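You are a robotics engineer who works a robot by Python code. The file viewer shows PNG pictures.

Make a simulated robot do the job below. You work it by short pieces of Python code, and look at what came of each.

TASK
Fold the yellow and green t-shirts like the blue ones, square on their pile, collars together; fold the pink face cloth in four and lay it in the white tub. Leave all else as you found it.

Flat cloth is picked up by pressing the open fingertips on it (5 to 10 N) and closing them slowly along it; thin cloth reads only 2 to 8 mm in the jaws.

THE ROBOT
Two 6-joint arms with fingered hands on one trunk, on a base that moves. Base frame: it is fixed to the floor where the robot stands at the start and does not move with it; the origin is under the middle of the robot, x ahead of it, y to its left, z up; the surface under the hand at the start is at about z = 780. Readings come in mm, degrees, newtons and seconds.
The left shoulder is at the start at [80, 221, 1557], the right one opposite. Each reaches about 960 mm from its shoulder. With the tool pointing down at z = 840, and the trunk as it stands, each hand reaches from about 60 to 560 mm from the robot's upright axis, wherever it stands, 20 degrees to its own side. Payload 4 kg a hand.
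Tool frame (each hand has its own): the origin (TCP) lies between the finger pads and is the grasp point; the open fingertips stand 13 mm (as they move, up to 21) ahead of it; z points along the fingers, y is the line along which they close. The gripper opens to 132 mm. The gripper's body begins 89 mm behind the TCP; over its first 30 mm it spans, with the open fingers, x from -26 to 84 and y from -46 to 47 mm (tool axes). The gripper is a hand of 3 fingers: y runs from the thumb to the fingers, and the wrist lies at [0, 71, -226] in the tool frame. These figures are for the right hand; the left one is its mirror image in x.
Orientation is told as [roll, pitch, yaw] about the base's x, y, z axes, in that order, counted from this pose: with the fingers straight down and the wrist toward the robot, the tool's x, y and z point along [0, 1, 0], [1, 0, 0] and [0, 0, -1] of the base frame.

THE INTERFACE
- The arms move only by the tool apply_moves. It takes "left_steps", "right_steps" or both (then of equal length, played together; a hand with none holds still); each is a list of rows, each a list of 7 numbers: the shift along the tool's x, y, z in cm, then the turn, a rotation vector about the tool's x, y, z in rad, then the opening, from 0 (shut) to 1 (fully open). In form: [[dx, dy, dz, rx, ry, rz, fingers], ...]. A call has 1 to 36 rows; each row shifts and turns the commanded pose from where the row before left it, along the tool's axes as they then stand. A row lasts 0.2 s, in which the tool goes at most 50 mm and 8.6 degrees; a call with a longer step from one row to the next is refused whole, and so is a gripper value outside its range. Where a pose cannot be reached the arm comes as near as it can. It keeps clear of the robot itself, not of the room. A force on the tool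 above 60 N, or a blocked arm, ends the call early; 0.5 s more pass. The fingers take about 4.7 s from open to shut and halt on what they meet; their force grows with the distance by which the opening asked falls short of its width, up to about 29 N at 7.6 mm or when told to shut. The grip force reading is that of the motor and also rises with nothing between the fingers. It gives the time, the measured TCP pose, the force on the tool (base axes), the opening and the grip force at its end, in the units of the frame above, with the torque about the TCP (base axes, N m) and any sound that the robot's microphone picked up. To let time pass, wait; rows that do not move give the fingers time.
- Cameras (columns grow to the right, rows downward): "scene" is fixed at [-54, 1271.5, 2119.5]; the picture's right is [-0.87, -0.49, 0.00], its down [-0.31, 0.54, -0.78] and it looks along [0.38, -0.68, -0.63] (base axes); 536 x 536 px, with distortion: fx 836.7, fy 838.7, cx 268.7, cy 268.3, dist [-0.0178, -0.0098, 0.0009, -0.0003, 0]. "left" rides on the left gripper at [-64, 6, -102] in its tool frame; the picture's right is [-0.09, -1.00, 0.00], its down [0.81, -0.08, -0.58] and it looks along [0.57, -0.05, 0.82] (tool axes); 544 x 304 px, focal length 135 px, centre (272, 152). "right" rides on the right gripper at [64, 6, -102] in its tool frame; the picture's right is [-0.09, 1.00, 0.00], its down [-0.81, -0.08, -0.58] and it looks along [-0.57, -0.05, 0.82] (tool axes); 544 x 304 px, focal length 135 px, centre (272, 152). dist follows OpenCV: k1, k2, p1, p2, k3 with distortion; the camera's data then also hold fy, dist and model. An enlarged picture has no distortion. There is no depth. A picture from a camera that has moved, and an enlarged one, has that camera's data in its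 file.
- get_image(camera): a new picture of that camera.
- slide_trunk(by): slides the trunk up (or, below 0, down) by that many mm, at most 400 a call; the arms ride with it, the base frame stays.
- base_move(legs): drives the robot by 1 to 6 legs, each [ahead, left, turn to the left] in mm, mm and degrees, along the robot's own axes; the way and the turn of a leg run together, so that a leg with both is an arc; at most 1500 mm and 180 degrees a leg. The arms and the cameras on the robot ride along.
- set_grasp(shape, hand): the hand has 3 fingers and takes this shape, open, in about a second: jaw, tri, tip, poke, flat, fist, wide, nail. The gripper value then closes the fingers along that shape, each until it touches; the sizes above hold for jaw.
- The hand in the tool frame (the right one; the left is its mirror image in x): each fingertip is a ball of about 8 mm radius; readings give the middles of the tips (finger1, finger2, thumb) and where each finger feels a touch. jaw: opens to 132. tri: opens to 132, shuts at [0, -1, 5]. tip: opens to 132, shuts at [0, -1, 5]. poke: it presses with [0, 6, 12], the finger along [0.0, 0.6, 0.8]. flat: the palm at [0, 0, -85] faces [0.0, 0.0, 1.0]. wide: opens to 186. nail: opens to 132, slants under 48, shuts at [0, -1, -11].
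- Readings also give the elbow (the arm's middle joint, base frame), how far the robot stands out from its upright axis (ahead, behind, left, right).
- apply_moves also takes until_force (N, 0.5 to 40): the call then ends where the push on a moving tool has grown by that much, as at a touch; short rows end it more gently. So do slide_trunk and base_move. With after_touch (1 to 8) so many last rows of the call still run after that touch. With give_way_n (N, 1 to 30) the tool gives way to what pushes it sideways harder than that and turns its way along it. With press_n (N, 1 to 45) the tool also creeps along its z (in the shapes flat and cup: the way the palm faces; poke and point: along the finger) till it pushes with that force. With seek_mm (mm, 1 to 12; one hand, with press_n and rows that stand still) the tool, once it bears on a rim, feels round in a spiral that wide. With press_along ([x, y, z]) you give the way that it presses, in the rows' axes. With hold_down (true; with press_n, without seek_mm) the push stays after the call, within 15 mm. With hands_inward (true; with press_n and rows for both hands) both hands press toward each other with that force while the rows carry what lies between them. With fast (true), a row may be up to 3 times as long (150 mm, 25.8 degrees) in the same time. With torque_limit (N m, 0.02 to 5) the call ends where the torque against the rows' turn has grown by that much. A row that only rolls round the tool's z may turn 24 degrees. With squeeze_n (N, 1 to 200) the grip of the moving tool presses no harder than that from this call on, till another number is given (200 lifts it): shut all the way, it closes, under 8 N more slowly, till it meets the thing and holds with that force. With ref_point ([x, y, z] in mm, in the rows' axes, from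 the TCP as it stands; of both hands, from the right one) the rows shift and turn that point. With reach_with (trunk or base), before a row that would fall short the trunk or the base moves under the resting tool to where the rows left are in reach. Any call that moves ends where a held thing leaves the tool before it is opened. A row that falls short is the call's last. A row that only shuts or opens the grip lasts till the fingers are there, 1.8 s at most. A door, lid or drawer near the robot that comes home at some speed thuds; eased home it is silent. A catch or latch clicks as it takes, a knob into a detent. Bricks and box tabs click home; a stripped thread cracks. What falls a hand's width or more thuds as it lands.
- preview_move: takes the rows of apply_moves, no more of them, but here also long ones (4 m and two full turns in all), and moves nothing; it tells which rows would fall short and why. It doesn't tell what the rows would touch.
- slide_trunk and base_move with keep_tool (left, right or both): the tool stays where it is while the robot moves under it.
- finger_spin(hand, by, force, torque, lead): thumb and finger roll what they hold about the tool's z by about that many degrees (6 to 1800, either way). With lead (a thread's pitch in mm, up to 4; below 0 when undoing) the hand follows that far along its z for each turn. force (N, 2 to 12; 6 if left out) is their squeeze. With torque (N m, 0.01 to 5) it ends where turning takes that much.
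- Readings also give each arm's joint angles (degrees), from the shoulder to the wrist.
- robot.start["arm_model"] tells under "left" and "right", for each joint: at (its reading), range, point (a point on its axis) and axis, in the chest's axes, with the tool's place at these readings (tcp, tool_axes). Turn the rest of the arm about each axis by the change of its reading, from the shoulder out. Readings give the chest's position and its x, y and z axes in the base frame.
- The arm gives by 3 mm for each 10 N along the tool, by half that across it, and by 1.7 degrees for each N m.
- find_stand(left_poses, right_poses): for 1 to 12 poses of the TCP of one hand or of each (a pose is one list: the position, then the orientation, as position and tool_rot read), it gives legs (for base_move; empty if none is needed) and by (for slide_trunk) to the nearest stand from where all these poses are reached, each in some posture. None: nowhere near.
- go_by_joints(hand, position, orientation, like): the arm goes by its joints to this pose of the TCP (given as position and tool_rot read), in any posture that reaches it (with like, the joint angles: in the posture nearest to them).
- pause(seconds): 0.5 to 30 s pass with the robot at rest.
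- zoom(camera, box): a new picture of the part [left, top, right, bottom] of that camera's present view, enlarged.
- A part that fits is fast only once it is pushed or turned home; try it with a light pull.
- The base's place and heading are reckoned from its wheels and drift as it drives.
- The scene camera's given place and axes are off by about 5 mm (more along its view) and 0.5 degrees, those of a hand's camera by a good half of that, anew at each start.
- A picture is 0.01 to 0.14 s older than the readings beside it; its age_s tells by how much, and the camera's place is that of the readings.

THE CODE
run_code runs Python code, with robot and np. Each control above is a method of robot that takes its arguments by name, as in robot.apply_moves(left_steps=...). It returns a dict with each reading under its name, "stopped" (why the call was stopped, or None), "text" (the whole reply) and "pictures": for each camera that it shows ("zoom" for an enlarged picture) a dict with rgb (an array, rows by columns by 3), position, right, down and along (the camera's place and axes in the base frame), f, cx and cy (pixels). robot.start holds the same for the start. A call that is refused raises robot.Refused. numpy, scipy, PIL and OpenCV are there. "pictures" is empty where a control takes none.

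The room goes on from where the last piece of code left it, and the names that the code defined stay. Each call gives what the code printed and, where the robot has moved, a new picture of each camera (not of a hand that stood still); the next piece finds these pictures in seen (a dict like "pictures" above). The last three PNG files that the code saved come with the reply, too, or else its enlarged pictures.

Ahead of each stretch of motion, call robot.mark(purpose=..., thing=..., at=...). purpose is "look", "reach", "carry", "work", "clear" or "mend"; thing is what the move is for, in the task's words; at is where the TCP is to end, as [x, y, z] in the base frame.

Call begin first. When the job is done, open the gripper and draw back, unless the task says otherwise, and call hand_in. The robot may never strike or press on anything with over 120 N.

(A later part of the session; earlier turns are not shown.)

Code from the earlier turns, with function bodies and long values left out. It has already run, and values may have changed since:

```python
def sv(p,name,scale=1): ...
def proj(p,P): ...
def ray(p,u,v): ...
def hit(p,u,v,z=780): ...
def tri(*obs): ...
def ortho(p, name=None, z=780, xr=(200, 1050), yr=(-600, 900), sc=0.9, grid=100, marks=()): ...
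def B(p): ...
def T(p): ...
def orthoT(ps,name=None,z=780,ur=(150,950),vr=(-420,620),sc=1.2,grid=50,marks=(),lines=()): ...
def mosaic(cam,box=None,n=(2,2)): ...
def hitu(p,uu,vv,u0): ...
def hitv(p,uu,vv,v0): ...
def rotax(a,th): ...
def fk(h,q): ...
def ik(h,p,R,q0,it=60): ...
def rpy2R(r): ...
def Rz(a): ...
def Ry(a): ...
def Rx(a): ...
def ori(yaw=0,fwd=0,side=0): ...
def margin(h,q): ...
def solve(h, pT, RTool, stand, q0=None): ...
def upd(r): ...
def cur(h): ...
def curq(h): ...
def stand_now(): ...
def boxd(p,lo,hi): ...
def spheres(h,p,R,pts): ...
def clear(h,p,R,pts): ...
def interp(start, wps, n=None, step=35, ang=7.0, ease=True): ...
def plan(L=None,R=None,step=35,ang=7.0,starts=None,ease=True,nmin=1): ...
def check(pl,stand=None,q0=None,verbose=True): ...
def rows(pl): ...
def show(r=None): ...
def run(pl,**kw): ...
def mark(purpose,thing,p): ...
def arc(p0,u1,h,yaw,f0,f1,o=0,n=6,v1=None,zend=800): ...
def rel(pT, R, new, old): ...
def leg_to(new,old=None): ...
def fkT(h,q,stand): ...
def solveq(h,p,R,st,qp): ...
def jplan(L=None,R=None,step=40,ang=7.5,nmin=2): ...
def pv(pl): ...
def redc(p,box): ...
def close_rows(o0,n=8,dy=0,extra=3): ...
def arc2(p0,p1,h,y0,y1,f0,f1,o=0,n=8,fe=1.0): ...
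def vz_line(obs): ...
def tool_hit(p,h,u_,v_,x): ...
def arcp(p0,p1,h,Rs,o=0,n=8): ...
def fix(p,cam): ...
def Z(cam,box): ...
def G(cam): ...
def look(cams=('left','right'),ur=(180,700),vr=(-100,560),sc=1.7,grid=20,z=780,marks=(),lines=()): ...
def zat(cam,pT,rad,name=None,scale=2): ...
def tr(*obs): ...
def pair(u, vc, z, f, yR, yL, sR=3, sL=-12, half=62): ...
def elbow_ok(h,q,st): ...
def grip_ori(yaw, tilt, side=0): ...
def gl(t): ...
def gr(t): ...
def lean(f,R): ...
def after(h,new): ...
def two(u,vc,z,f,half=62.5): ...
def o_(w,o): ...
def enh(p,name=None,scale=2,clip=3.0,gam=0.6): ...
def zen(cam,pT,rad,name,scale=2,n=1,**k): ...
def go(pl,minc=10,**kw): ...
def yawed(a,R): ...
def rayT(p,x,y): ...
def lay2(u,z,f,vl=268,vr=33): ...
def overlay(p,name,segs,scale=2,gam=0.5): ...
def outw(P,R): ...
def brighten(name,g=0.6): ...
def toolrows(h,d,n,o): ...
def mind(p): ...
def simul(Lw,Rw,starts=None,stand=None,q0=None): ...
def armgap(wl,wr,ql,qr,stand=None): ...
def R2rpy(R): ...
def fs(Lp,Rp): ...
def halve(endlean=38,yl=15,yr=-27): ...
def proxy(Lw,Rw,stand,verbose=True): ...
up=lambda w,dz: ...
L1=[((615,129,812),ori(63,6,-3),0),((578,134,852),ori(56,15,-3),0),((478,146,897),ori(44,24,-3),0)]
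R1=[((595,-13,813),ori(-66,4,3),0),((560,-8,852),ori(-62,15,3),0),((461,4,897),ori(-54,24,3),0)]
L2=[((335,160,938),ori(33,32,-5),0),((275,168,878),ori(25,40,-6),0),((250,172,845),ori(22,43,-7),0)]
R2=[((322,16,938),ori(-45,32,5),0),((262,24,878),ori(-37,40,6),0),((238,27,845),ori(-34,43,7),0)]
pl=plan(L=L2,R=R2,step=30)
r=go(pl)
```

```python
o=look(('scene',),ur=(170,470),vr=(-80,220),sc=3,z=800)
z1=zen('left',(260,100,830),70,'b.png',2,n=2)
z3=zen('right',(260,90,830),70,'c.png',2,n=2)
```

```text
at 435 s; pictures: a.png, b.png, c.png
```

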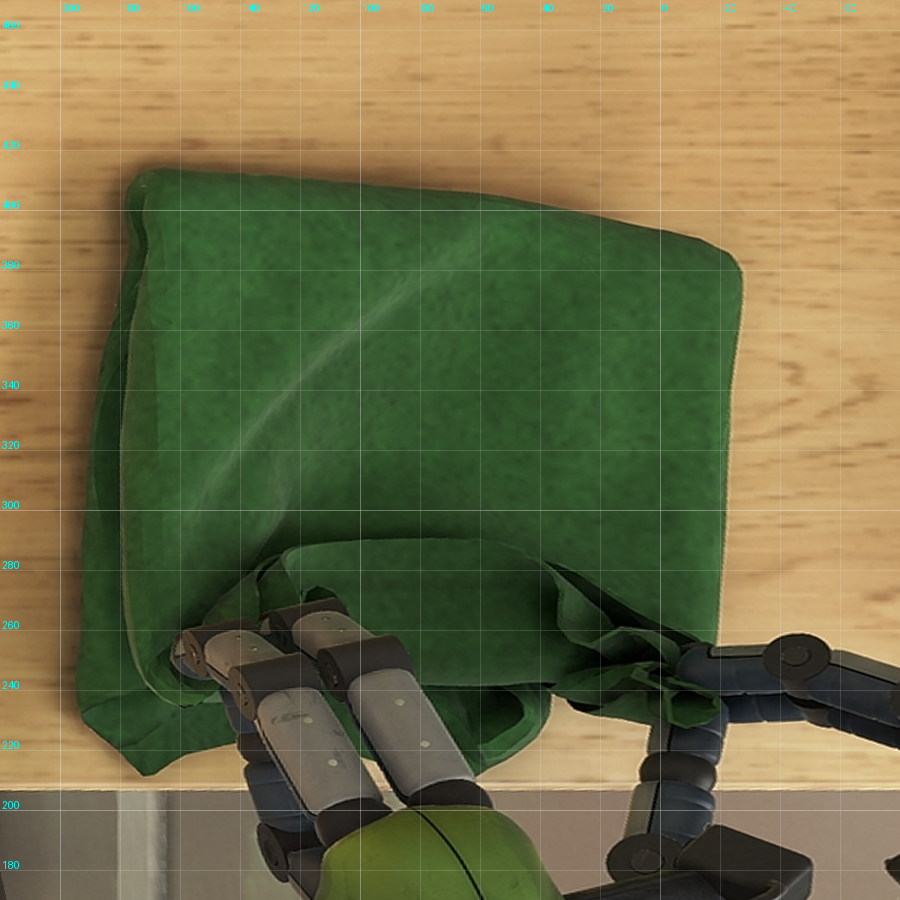

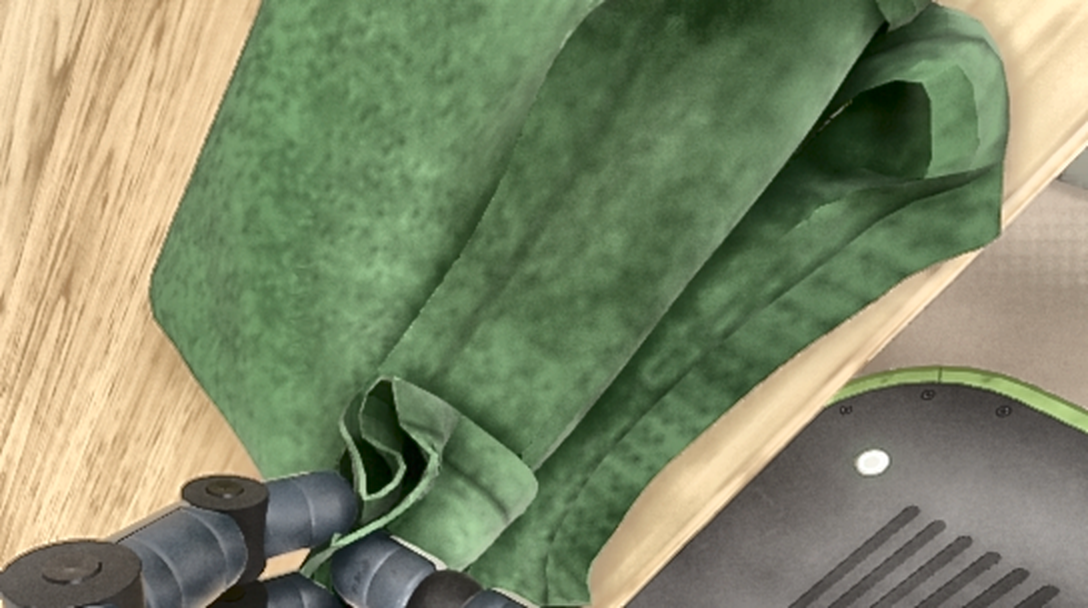

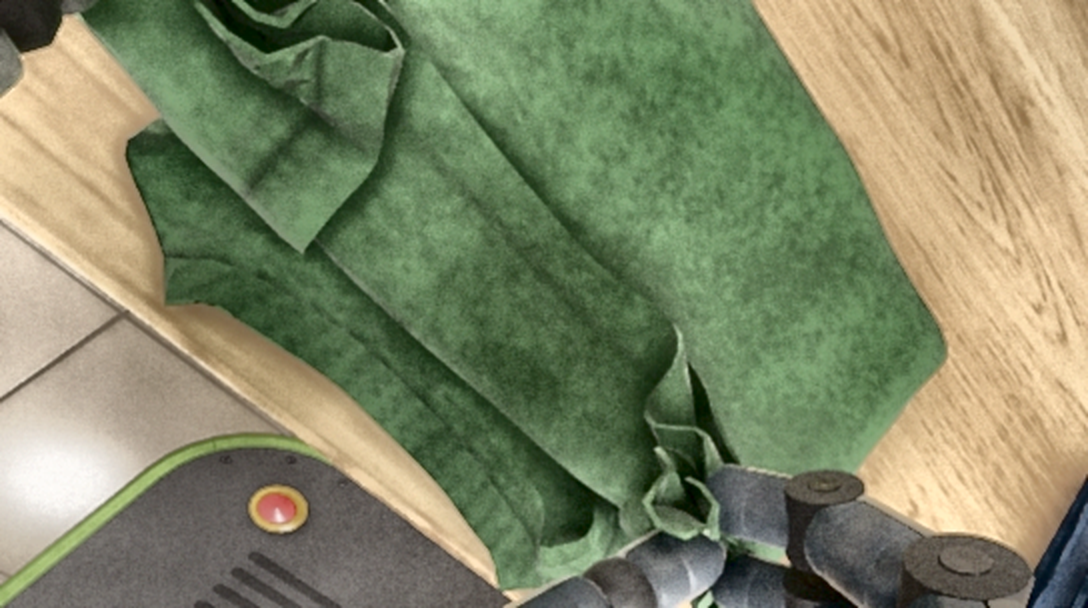

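```python
L2=[((266,171,868),ori(24,45,-7),0),((286,169,866),ori(26,48,-7),0),((288,169,840),ori(28,50,-7),0)]
R2=[((260,26,868),ori(-36,45,7),0),((284,23,866),ori(-38,48,7),0),((287,22,840),ori(-40,50,7),0)]
pl=plan(L=L2,R=R2,step=15);print(mind(pl))
r=go(pl);show()
o=look(('scene',),ur=(170,470),vr=(-80,220),sc=3,z=800)
z2=zen('scene',(320,90,810),150,'c.png',2,n=2)
```

```text
[11. 12. 13. 14. 16. 19. 21. 22.]
left {'n': 7, 'err': np.float64(0.1), 'margin': 31, 'jump': 4, 'clear': (70, 'table', 7), 'q': array([-53., -32.,  97.,   7., -38.,  70.])}
right {'n': 7, 'err': np.float64(0.1), 'margin': 27, 'jump': 6, 'clear': (52, 'wallR', 0), 'q': array([-43., -35.,  96.,  23., -30.,  56.])}
arm-arm 18
['every row is in reach']
left [287.9 169.  839.8] z [ 0.77 -0.07 -0.64] y [0.57 0.54 0.62] F [-0.7, 0.1, 1.4] gap 9.6 gf 28.9 q [-54. -31.  97.   5. -38.  72.]
right [286.9  21.4 840.4] z [ 0.77  0.08 -0.63] y [ 0.49 -0.71  0.51] F [1.3, -1.1, -0.9] gap 10.2 gf 29.9 q [-42. -36.  97.  24. -29.  54.]
stand [-3.0000e+00  1.0800e+02 -2.0000e-01  1.5445e+03] t 437.2 stopped None
at 437 s; pictures: scene, right, left, a.png, c.png
```

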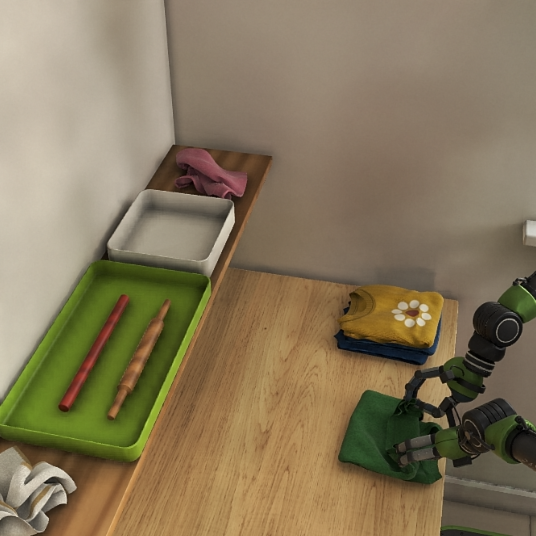

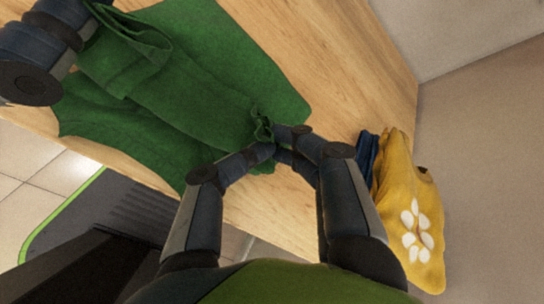

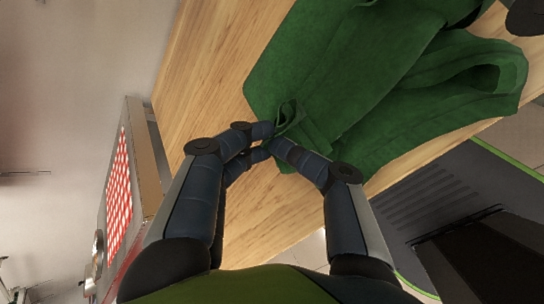

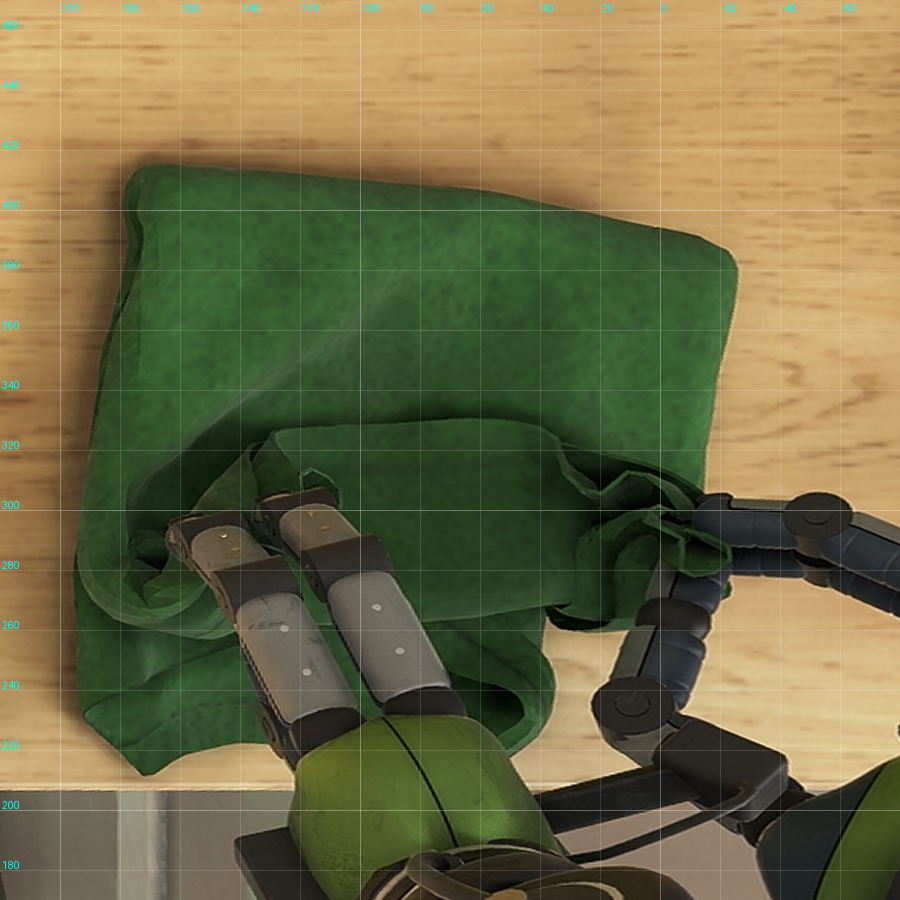

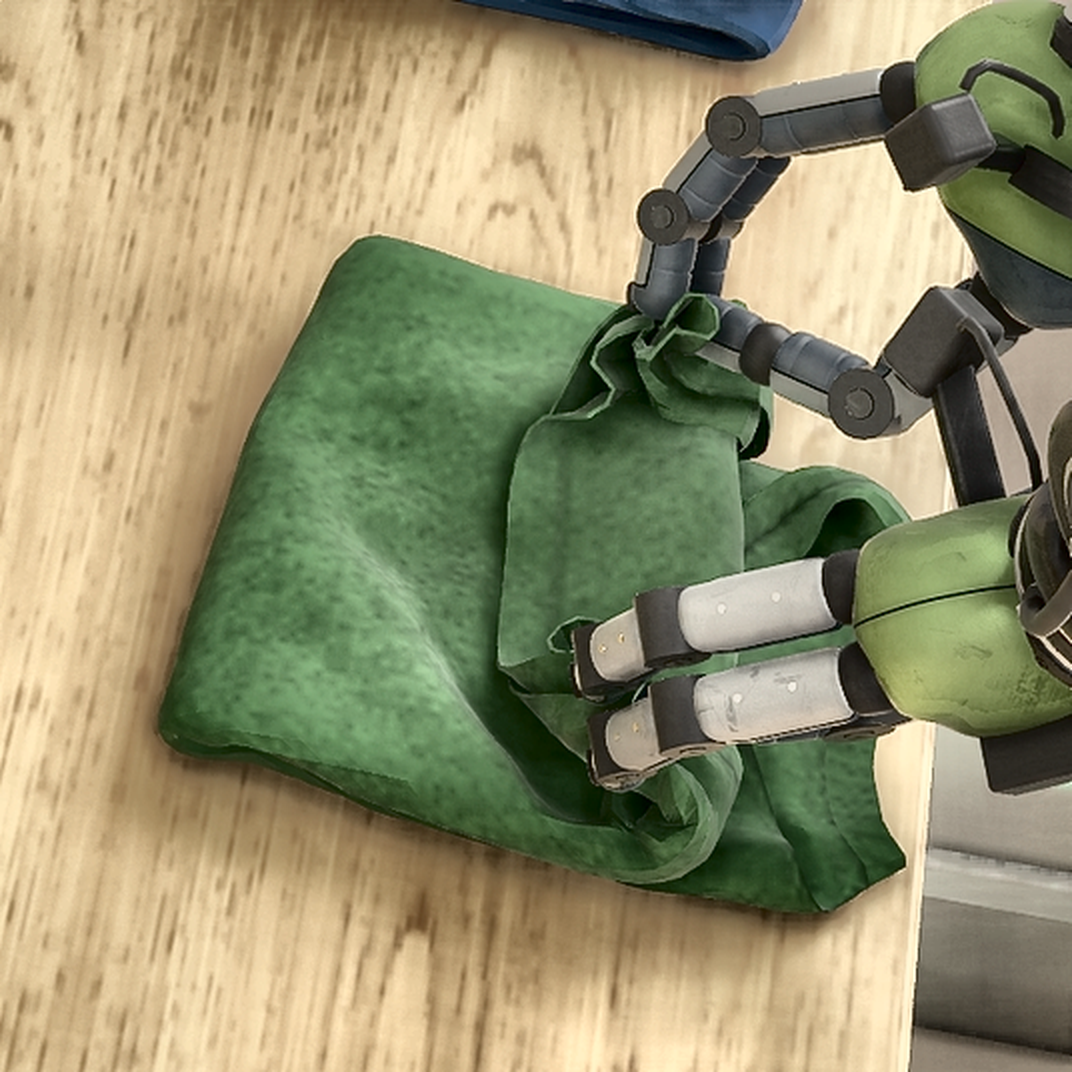

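```python
L2=[((272,171,840),ori(26,50,-7),0),((256,172,834),ori(25,50,-7),0)]
R2=[((268,24,840),ori(-38,50,7),0),((250,27,834),ori(-37,50,7),0)]
pl=plan(L=L2,R=R2,step=15);print(mind(pl))
r=go(pl)
mark('clear','green t-shirt',(240,172,870))
Pl,Rl=cur('left');Pr,Rr=cur('right')
pl=plan(L=[(Pl+Rl[:,1]*8,Rl,0.26)],R=[(Pr+Rr[:,1]*8,Rr,0.26)],nmin=4)
r=go(pl)
Pl,Rl=cur('left');Pr,Rr=cur('right')
pl=plan(L=[(Pl+np.array([-18,4,10]),lean(-6,Rl),0.28),((245,190,885),ori(36,28,-7),0.3)],R=[(Pr+np.array([-18,-4,10]),lean(-6,Rr),0.28),((250,15,885),ori(-48,28,7),0.3)],step=20);print(mind(pl))
r=go(pl);show()
o=look(('scene',),ur=(170,470),vr=(-80,220),sc=3,z=800)
z2=zen('scene',(320,90,810),150,'c.png',2,n=2)
```

```text
[22. 21. 18. 15. 14.]
left {'n': 4, 'err': np.float64(0.2), 'margin': 33, 'jump': 6, 'clear': (64, 'table', 4), 'q': array([-66., -33.,  97.,  -3., -37.,  87.])}
right {'n': 4, 'err': np.float64(0.1), 'margin': 29, 'jump': 13, 'clear': (45, 'wallR', 4), 'q': array([-64., -36.,  96.,  -2., -26.,  93.])}
arm-arm 20
['every row is in reach']
left {'n': 4, 'err': np.float64(0.1), 'margin': 32, 'jump': 2, 'clear': (64, 'table', 0), 'q': array([-62., -34.,  98.,  -1., -37.,  82.])}
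right {'n': 4, 'err': np.float64(0.2), 'margin': 29, 'jump': 3, 'clear': (46, 'wallR', 0), 'q': array([-59., -37.,  97.,   5., -27.,  84.])}
arm-arm 20
['every row is in reach']
[23. 27. 36. 48. 61. 68.]
left {'n': 5, 'err': np.float64(0.1), 'margin': 29, 'jump': 11, 'clear': (69, 'table', 0), 'q': array([-32., -36., 113.,  30., -68.,  53.])}
right {'n': 5, 'err': np.float64(0.1), 'margin': 26, 'jump': 13, 'clear': (43, 'wallR', 1), 'q': array([-24., -38., 112.,  37., -65.,  52.])}
arm-arm 29
['every row is in reach']
left [245.3 189.7 885.4] z [ 0.47 -0.11 -0.87] y [0.72 0.63 0.31] F [-0.1, -0.2, 0.4] gap 38.4 gf 0.1 q [-34. -36. 113.  30. -68.  54.]
right [249.6  15.1 885.3] z [ 0.47  0.1  -0.88] y [ 0.59 -0.77  0.23] F [1.1, -0.3, -1.4] gap 38.1 gf 0.0 q [-24. -38. 113.  36. -65.  51.]
stand [-3.0000e+00  1.0800e+02 -2.0000e-01  1.5445e+03] t 441.6 stopped None
at 442 s; pictures: scene, right, left, a.png, c.png
```

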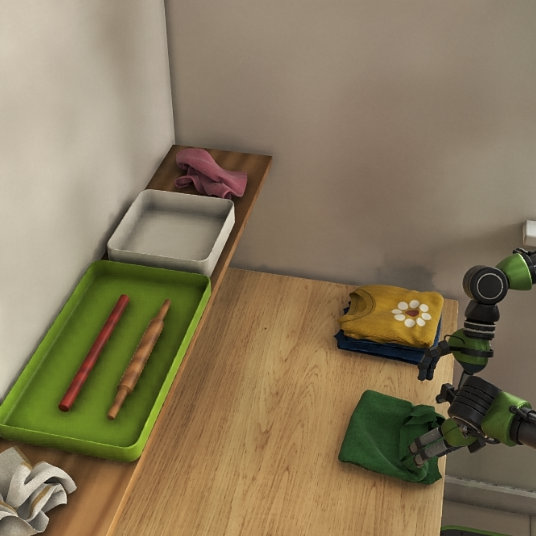

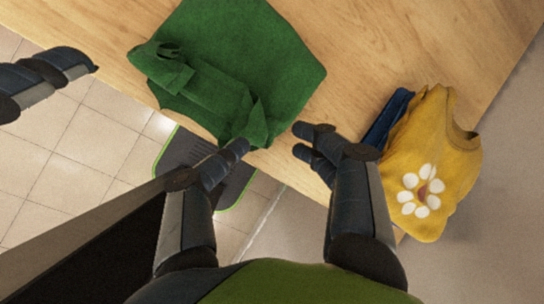

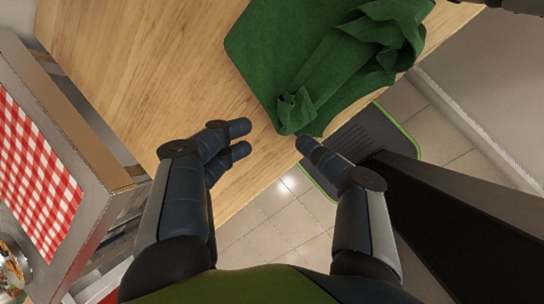

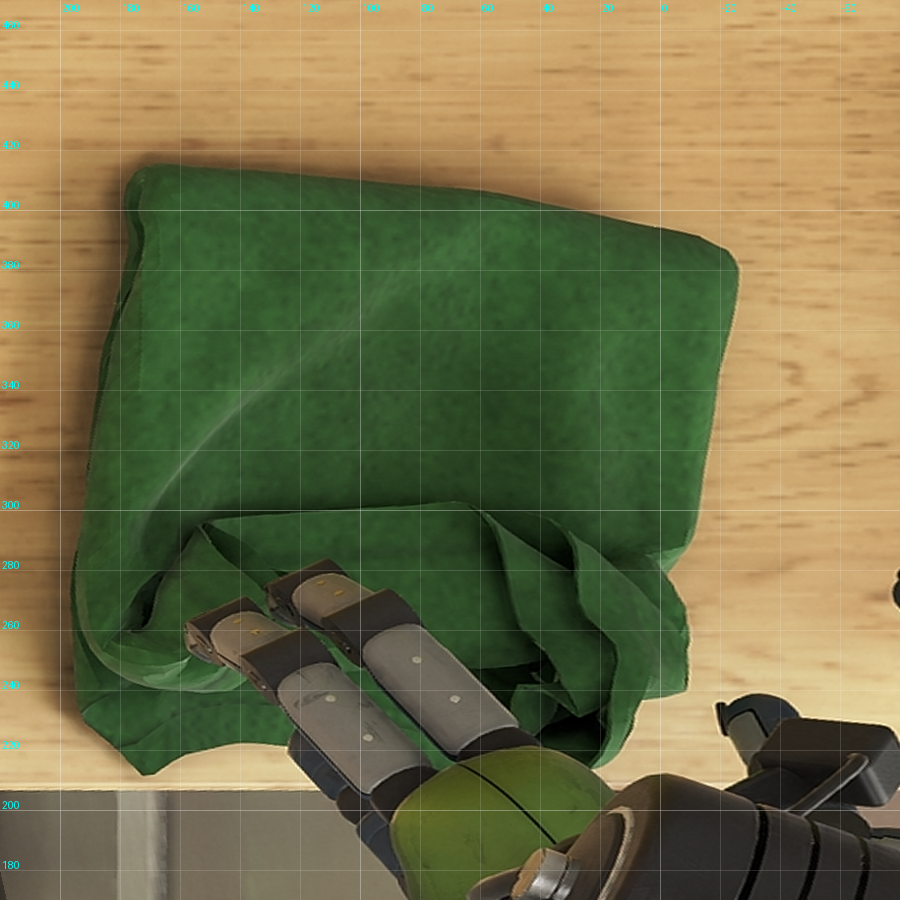

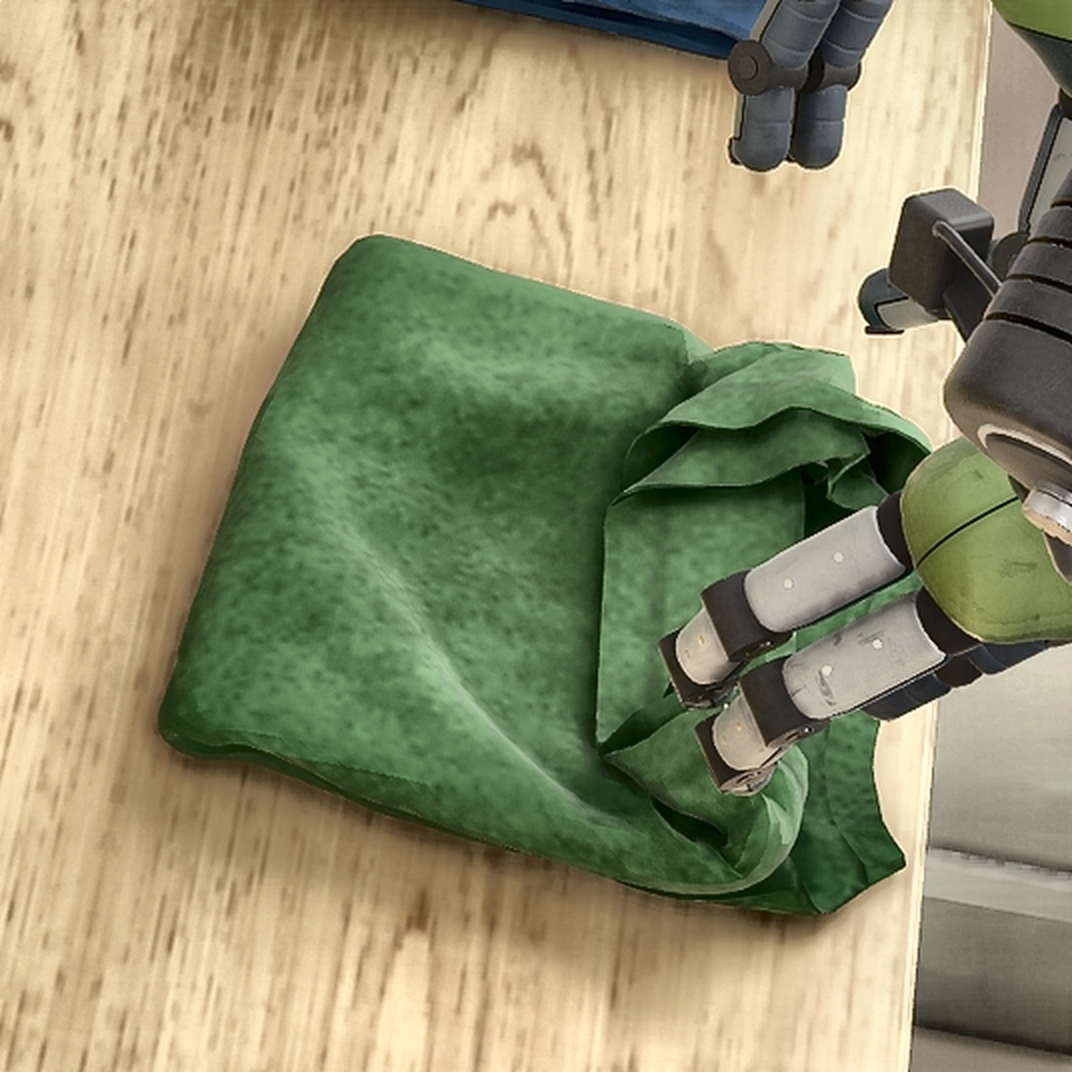

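```python
for ch in (1545,1565,1585):
  for su in (-3,-25):
    out=[]
    for h,p,R in (('left',(327,150,808),yawed(-6,gl(3))),('right',(322,30,808),yawed(-6,gr(3))),('left',(305,155,808),yawed(-6,gl(3))),('right',(305,32,808),yawed(-6,gr(3))),('left',(425,138,805),yawed(-6,gl(7))),('right',(412,16,805),yawed(-6,gr(8)))):
        a=solve(h,np.array(p,float),R,(su,108,0,ch),np.array([-20,0,80,20,-100,20.]));out.append((round(a[1],1),round(a[0][2]),round(a[0][4])))
    print(ch,su,out)
```

```text
1545 -3 [(np.float64(0.0), 68, -106), (np.float64(0.0), 73, -112), (np.float64(0.0), 72, -106), (np.float64(0.0), 75, -112), (np.float64(0.1), 31, -101), (np.float64(0.2), 45, -110)]
1545 -25 [(np.float64(0.0), 64, -106), (np.float64(0.0), 69, -112), (np.float64(0.0), 69, -106), (np.float64(0.0), 72, -112), (np.float64(4.5), 2, -89), (np.float64(0.0), 36, -106)]
1565 -3 [(np.float64(0.0), 63, -103), (np.float64(0.0), 67, -108), (np.float64(0.0), 67, -103), (np.float64(0.0), 70, -108), (np.float64(5.6), 15, -92), (np.float64(0.0), 34, -103)]
1565 -25 [(np.float64(0.0), 58, -102), (np.float64(0.0), 63, -108), (np.float64(0.0), 63, -103), (np.float64(0.0), 66, -108), (np.float64(21.9), 2, -88), (np.float64(0.2), 14, -94)]
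1585 -3 [(np.float64(0.0), 56, -99), (np.float64(0.0), 61, -104), (np.float64(0.0), 60, -99), (np.float64(0.0), 64, -104), (np.float64(23.7), 2, -86), (np.float64(1.9), 18, -94)]
1585 -25 [(np.float64(0.0), 51, -98), (np.float64(0.0), 57, -103), (np.float64(0.0), 56, -99), (np.float64(0.0), 60, -104), (np.float64(37.2), 2, -87), (np.float64(17.7), 2, -87)]
at 442 s; pictures: none, as the robot has not moved
```

```python
def spread(yl,sl,yr,sr,t=3):
    RL=yawed(-6,grip_ori(yl,t,sl));RR=yawed(-6,grip_ori(yr,t,sr))
    L=[((300,172,872),lean(12,RL),0.12),((331,156,835),lean(2,RL),0.08),((331,153,808),RL,0.08),((320,154,813),RL,0.5),((309,155,807),RL,1.0)]
    R=[((300,22,872),lean(12,RR),0.12),((328,28,835),lean(2,RR),0.08),((328,30,808),RR,0.08),((320,31,813),RR,0.5),((312,32,807),RR,1.0)]
    return L,R
for a in ((6,-20,0,18),(8,-18,2,16),(4,-22,-4,22),(12,-16,6,12)):
    print(a);L,R=spread(*a);simul(L,R)
```

```text
(6, -20, 0, 18)
left {'n': 12, 'err': np.float64(0.1), 'margin': 2, 'jump': 11, 'clear': (55, 'table', 12), 'q': array([ -17.,   -1.,   70.,   28., -109.,    9.])}
right {'n': 12, 'err': np.float64(0.1), 'margin': 3, 'jump': 10, 'clear': (56, 'table', 12), 'q': array([ -13.,   -4.,   75.,   27., -108.,   11.])}
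arm-arm 24
mind 17.0
(8, -18, 2, 16)
left {'n': 13, 'err': np.float64(0.1), 'margin': 2, 'jump': 11, 'clear': (56, 'table', 13), 'q': array([ -18.,   -1.,   71.,   28., -109.,   12.])}
right {'n': 13, 'err': np.float64(0.1), 'margin': 3, 'jump': 10, 'clear': (57, 'table', 13), 'q': array([ -14.,   -4.,   75.,   25., -108.,   12.])}
arm-arm 15
mind 8.0
(4, -22, -4, 22)
left {'n': 12, 'err': np.float64(0.1), 'margin': 2, 'jump': 11, 'clear': (54, 'table', 12), 'q': array([ -16.,   -1.,   70.,   27., -109.,    5.])}
right {'n': 12, 'err': np.float64(0.1), 'margin': 4, 'jump': 10, 'clear': (54, 'table', 12), 'q': array([  -9.,   -5.,   74.,   30., -108.,    9.])}
arm-arm 38
mind 32.0
(12, -16, 6, 12)
left {'n': 13, 'err': np.float64(0.1), 'margin': 3, 'jump': 11, 'clear': (56, 'table', 13), 'q': array([ -18.,   -1.,   71.,   30., -108.,   17.])}
right {'n': 13, 'err': np.float64(0.1), 'margin': 2, 'jump': 10, 'clear': (58, 'table', 13), 'q': array([ -18.,   -3.,   75.,   22., -109.,   13.])}
arm-arm 4
mind -3.0
at 442 s; pictures: none, as the robot has not moved
```

```python
Ls,Rs=spread(6,-20,0,18)
mark('work','green t-shirt',(309,155,807))
pl=plan(L=Ls[:3],R=Rs[:3],step=25)
r=go(pl);show()
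z2=zen('scene',(320,90,810),150,'c.png',2,n=2)
z1=zen('left',(320,110,810),90,'a.png',2,n=2)
z3=zen('right',(320,70,810),90,'b.png',2,n=2)
```

```text
left {'n': 11, 'err': np.float64(0.1), 'margin': 2, 'jump': 11, 'clear': (56, 'table', 11), 'q': array([ -16.,    2.,   67.,   27., -109.,    8.])}
right {'n': 11, 'err': np.float64(0.1), 'margin': 3, 'jump': 10, 'clear': (57, 'table', 11), 'q': array([ -12.,   -2.,   73.,   26., -108.,   10.])}
arm-arm 24
['every row is in reach']
left [331.9 154.  807.5] z [-0.09 -0.34 -0.94] y [ 1.   -0.02 -0.09] F [1.3, -1.4, 2.7] gap 10.5 gf 0.1 q [ -17.    2.   67.   28. -109.    8.]
right [328.7  29.7 807.6] z [-0.02  0.31 -0.95] y [ 0.99 -0.09 -0.05] F [0.6, -0.8, 1.6] gap 9.3 gf 0.1 q [ -11.   -3.   73.   26. -109.   10.]
stand [-3.0000e+00  1.0800e+02 -2.0000e-01  1.5445e+03] t 444.6 stopped None
at 446 s; pictures: scene, right, left, c.png, a.png, b.png
```

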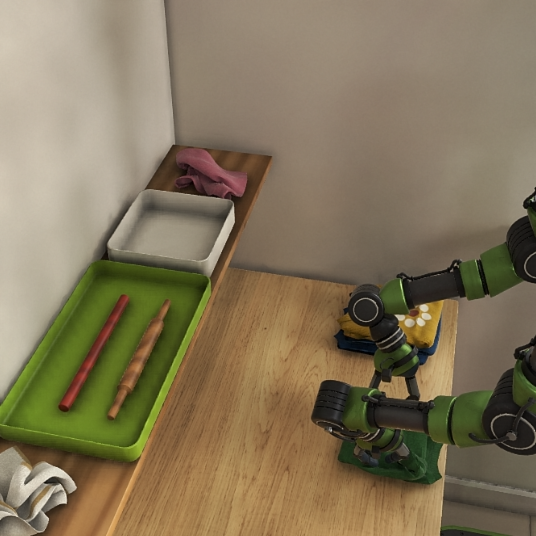

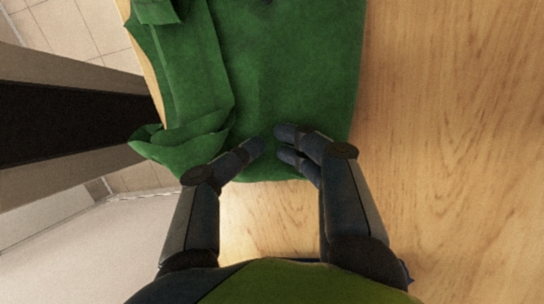

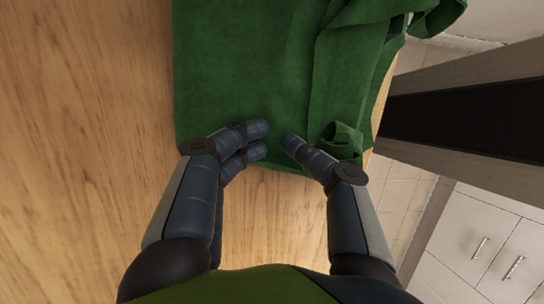

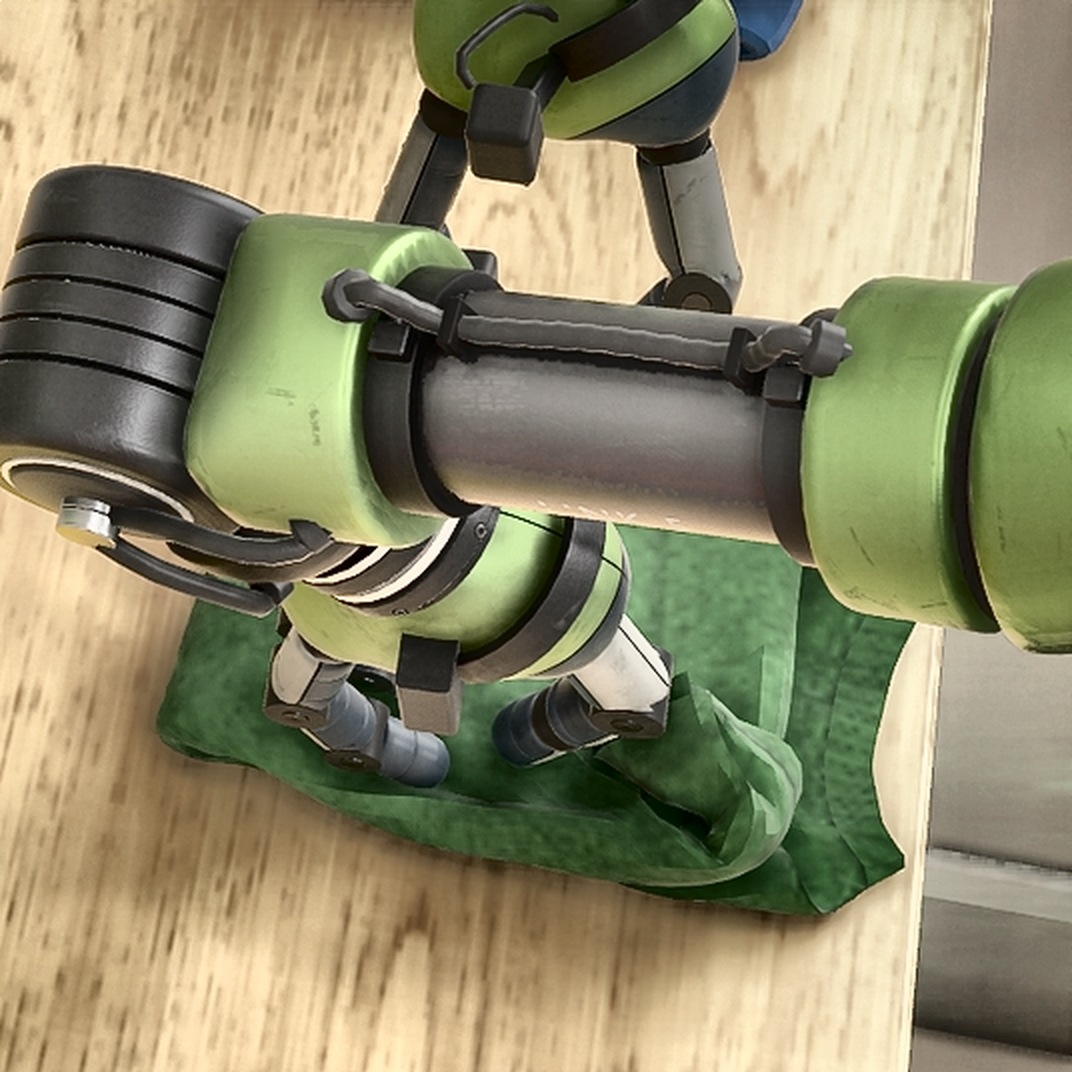

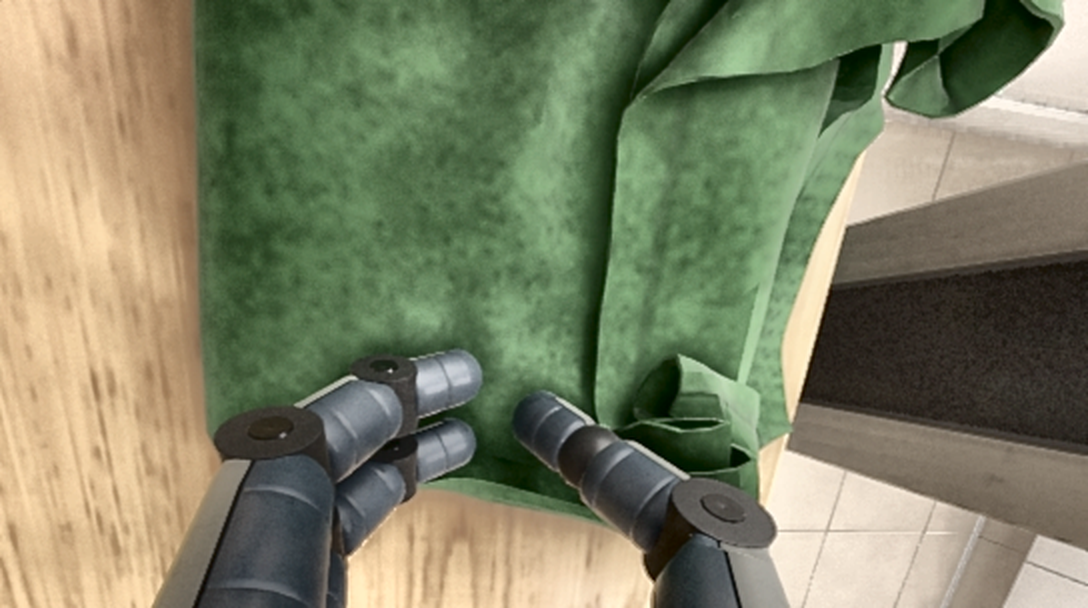

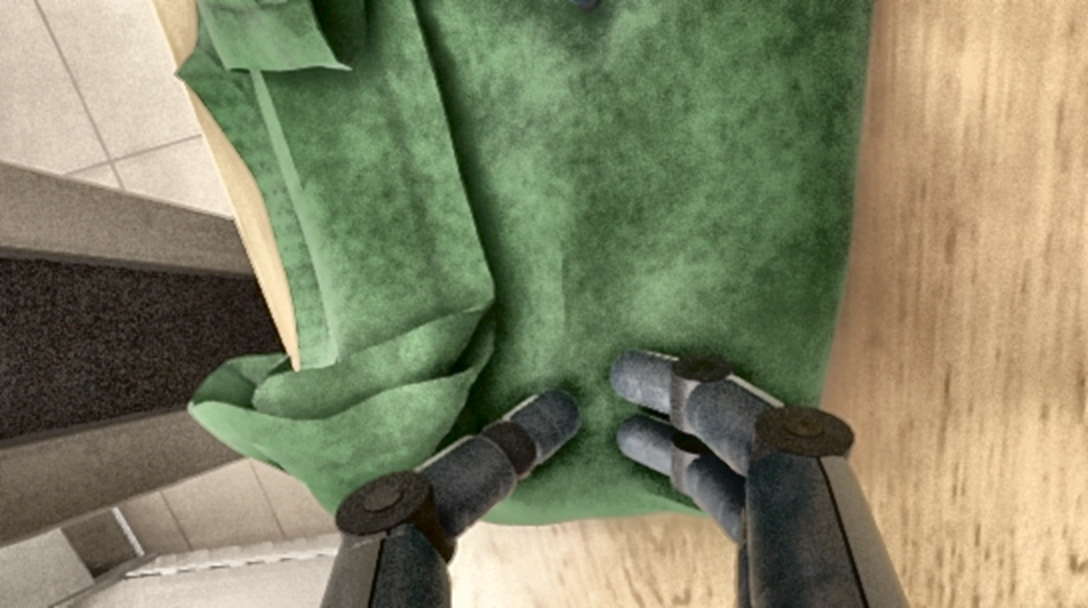

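```python
pl=plan(L=Ls[3:],R=Rs[3:],nmin=14)
r=go(pl);show()
z2=zen('scene',(320,90,810),150,'c.png',2,n=2)
z1=zen('left',(290,110,810),100,'a.png',2,n=2)
z3=zen('right',(290,70,810),100,'b.png',2,n=2)
```

```text
left {'n': 14, 'err': np.float64(0.1), 'margin': 5, 'jump': 1, 'clear': (55, 'table', 14), 'q': array([ -17.,   -1.,   70.,   28., -109.,    9.])}
right {'n': 14, 'err': np.float64(0.1), 'margin': 6, 'jump': 1, 'clear': (56, 'table', 14), 'q': array([ -13.,   -4.,   75.,   27., -108.,   11.])}
arm-arm 24
['every row is in reach']
left [309.7 154.4 807.8] z [-0.08 -0.34 -0.94] y [ 1.   -0.02 -0.08] F [0.9, -1.1, 5.2] gap 132.0 gf 0.1 q [ -18.   -1.   71.   28. -109.   10.]
right [312.3  32.1 806.5] z [-0.02  0.31 -0.95] y [ 1.   -0.09 -0.05] F [0.2, -0.8, 1.5] gap 131.7 gf 0.1 q [ -12.   -5.   75.   26. -108.   10.]
stand [-3.0000e+00  1.0800e+02 -2.0000e-01  1.5445e+03] t 450.8 stopped None
at 453 s; pictures: scene, right, left, c.png, a.png, b.png
```

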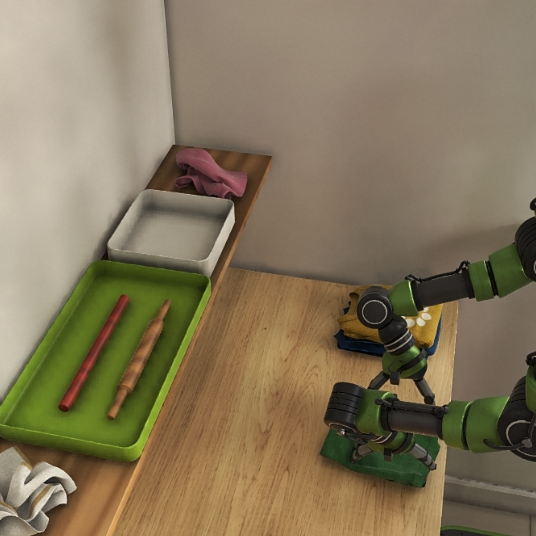

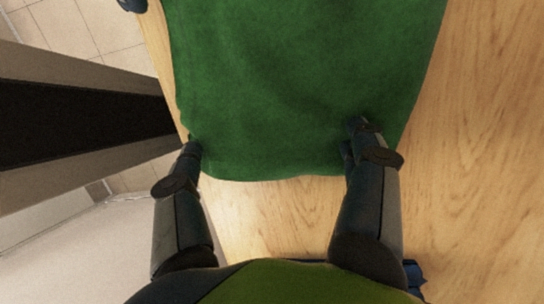

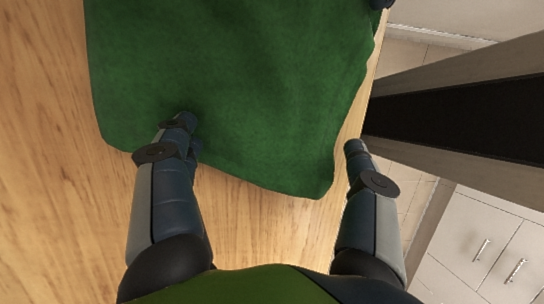

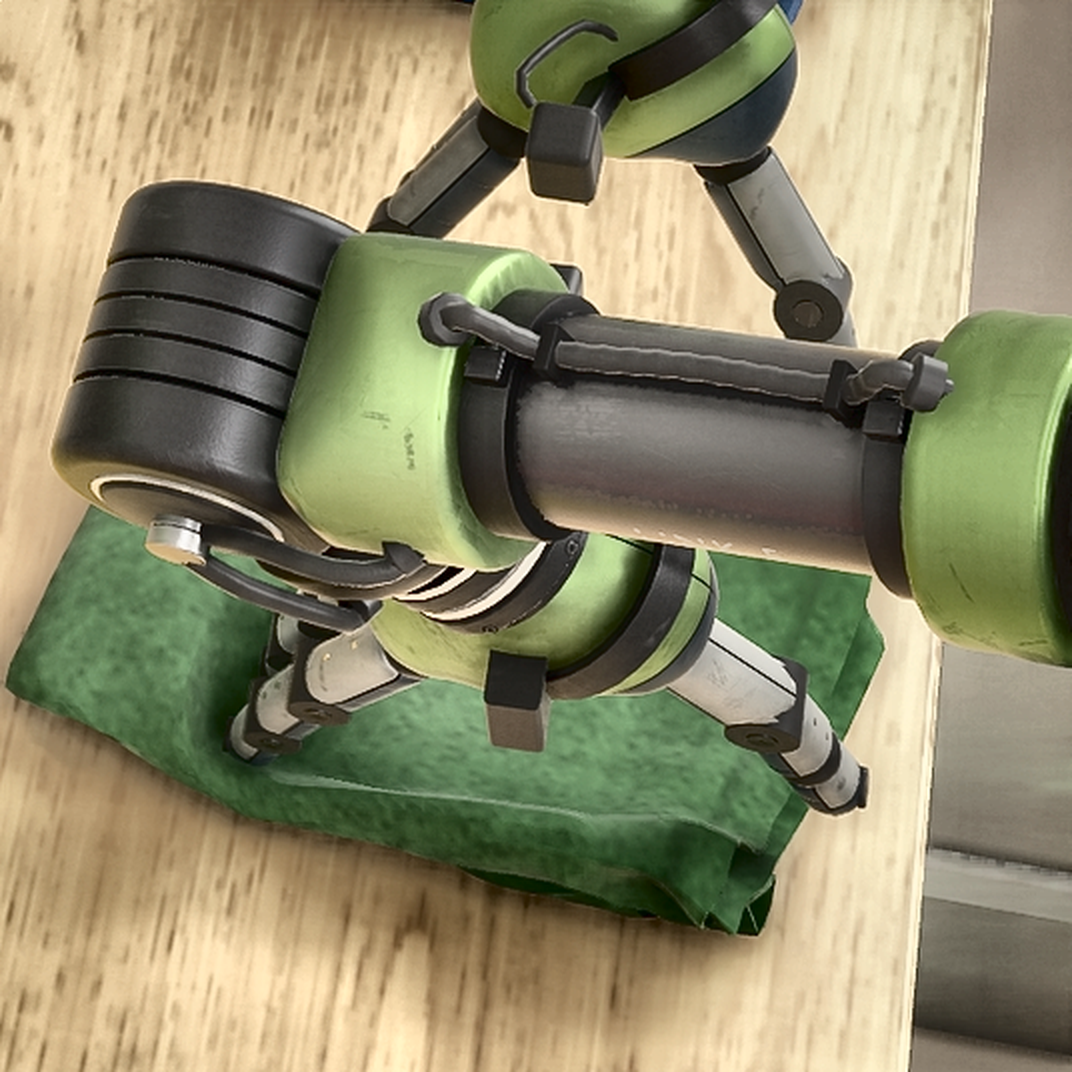

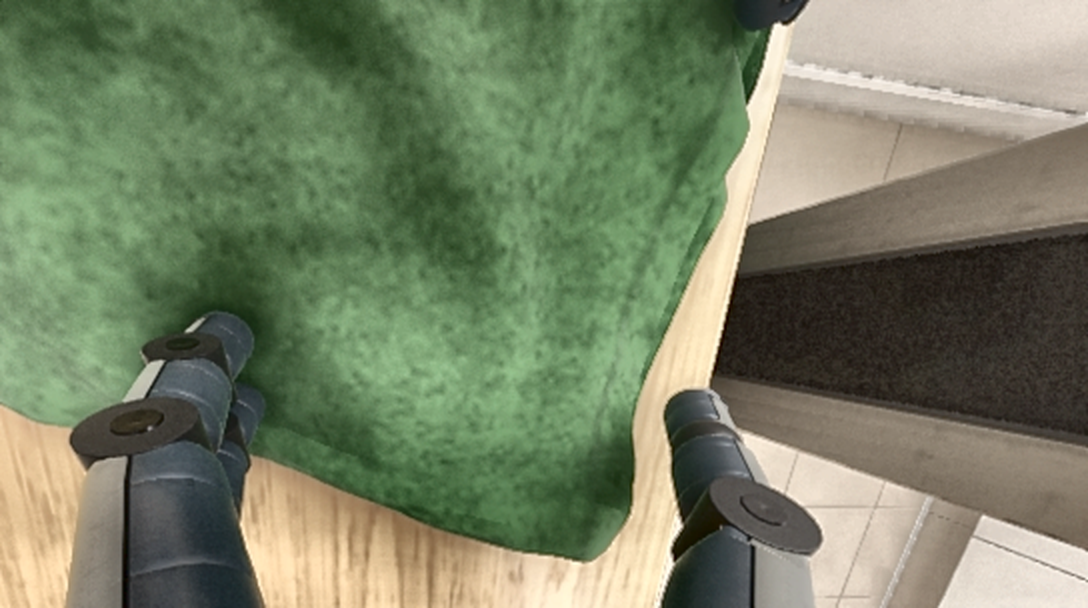

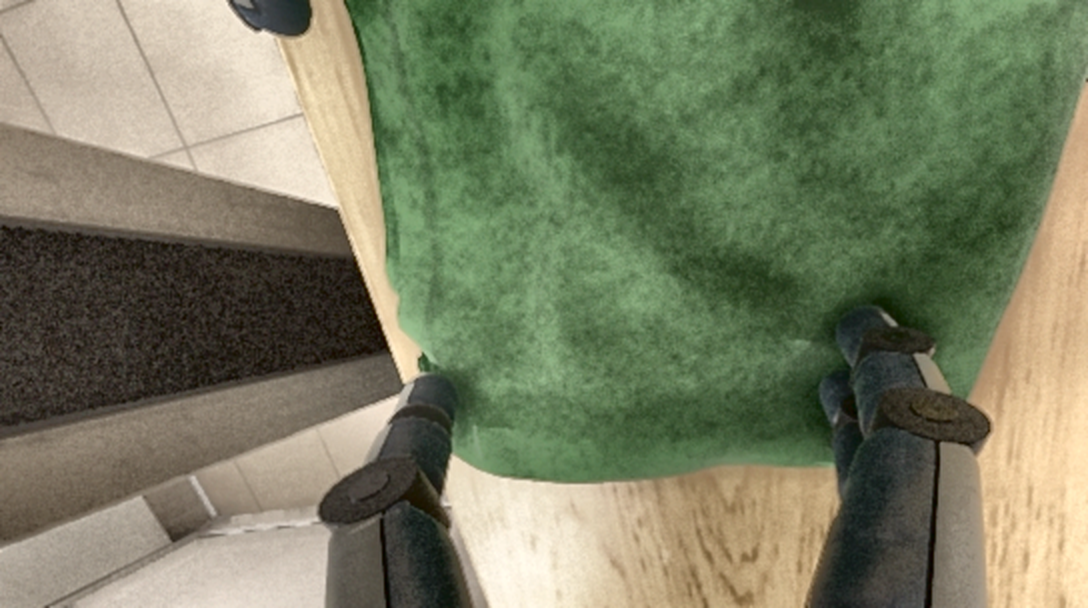

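```python
Pl,Rl=cur('left');Pr,Rr=cur('right')
mark('reach','green t-shirt',(440,135,806))
pl=plan(L=[(Pl+np.array([4,6,35]),lean(3,Rl),1.0),((360,165,880),lean(16,yawed(-10,grip_ori(12,0,-18))),1.0)],R=[(Pr+np.array([4,-6,35]),lean(3,Rr),1.0),((345,10,880),lean(16,yawed(-10,grip_ori(4,0,16))),1.0)],step=30);print(mind(pl))
r=go(pl);show()
o=look(('left','right','scene'),ur=(180,520),vr=(-90,250),sc=2.6,z=800)
```

```text
[17. 22. 30. 34. 40. 43.]
left {'n': 5, 'err': np.float64(0.1), 'margin': 2, 'jump': 8, 'clear': (56, 'table', 0), 'q': array([ -17.,   -9.,   94.,   23., -108.,   13.])}
right {'n': 5, 'err': np.float64(0.1), 'margin': 3, 'jump': 8, 'clear': (55, 'table', 0), 'q': array([ -12.,  -16.,  101.,   21., -103.,   11.])}
arm-arm 24
['every row is in reach']
left [358.8 164.5 878.9] z [ 0.2  -0.31 -0.93] y [0.98 0.02 0.2 ] F [0.3, -0.7, 0.6] gap 131.7 gf 0.0 q [ -18.   -9.   94.   24. -108.   13.]
right [343.   10.2 879.6] z [ 0.31  0.27 -0.91] y [ 0.95 -0.11  0.29] F [1.4, 0.2, -0.6] gap 131.4 gf 0.1 q [ -11.  -17.  102.   21. -104.   10.]
stand [-3.0000e+00  1.0800e+02 -2.0000e-01  1.5445e+03] t 455.3 stopped None
at 455 s; pictures: scene, right, left, a.png, b.png, c.png
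```

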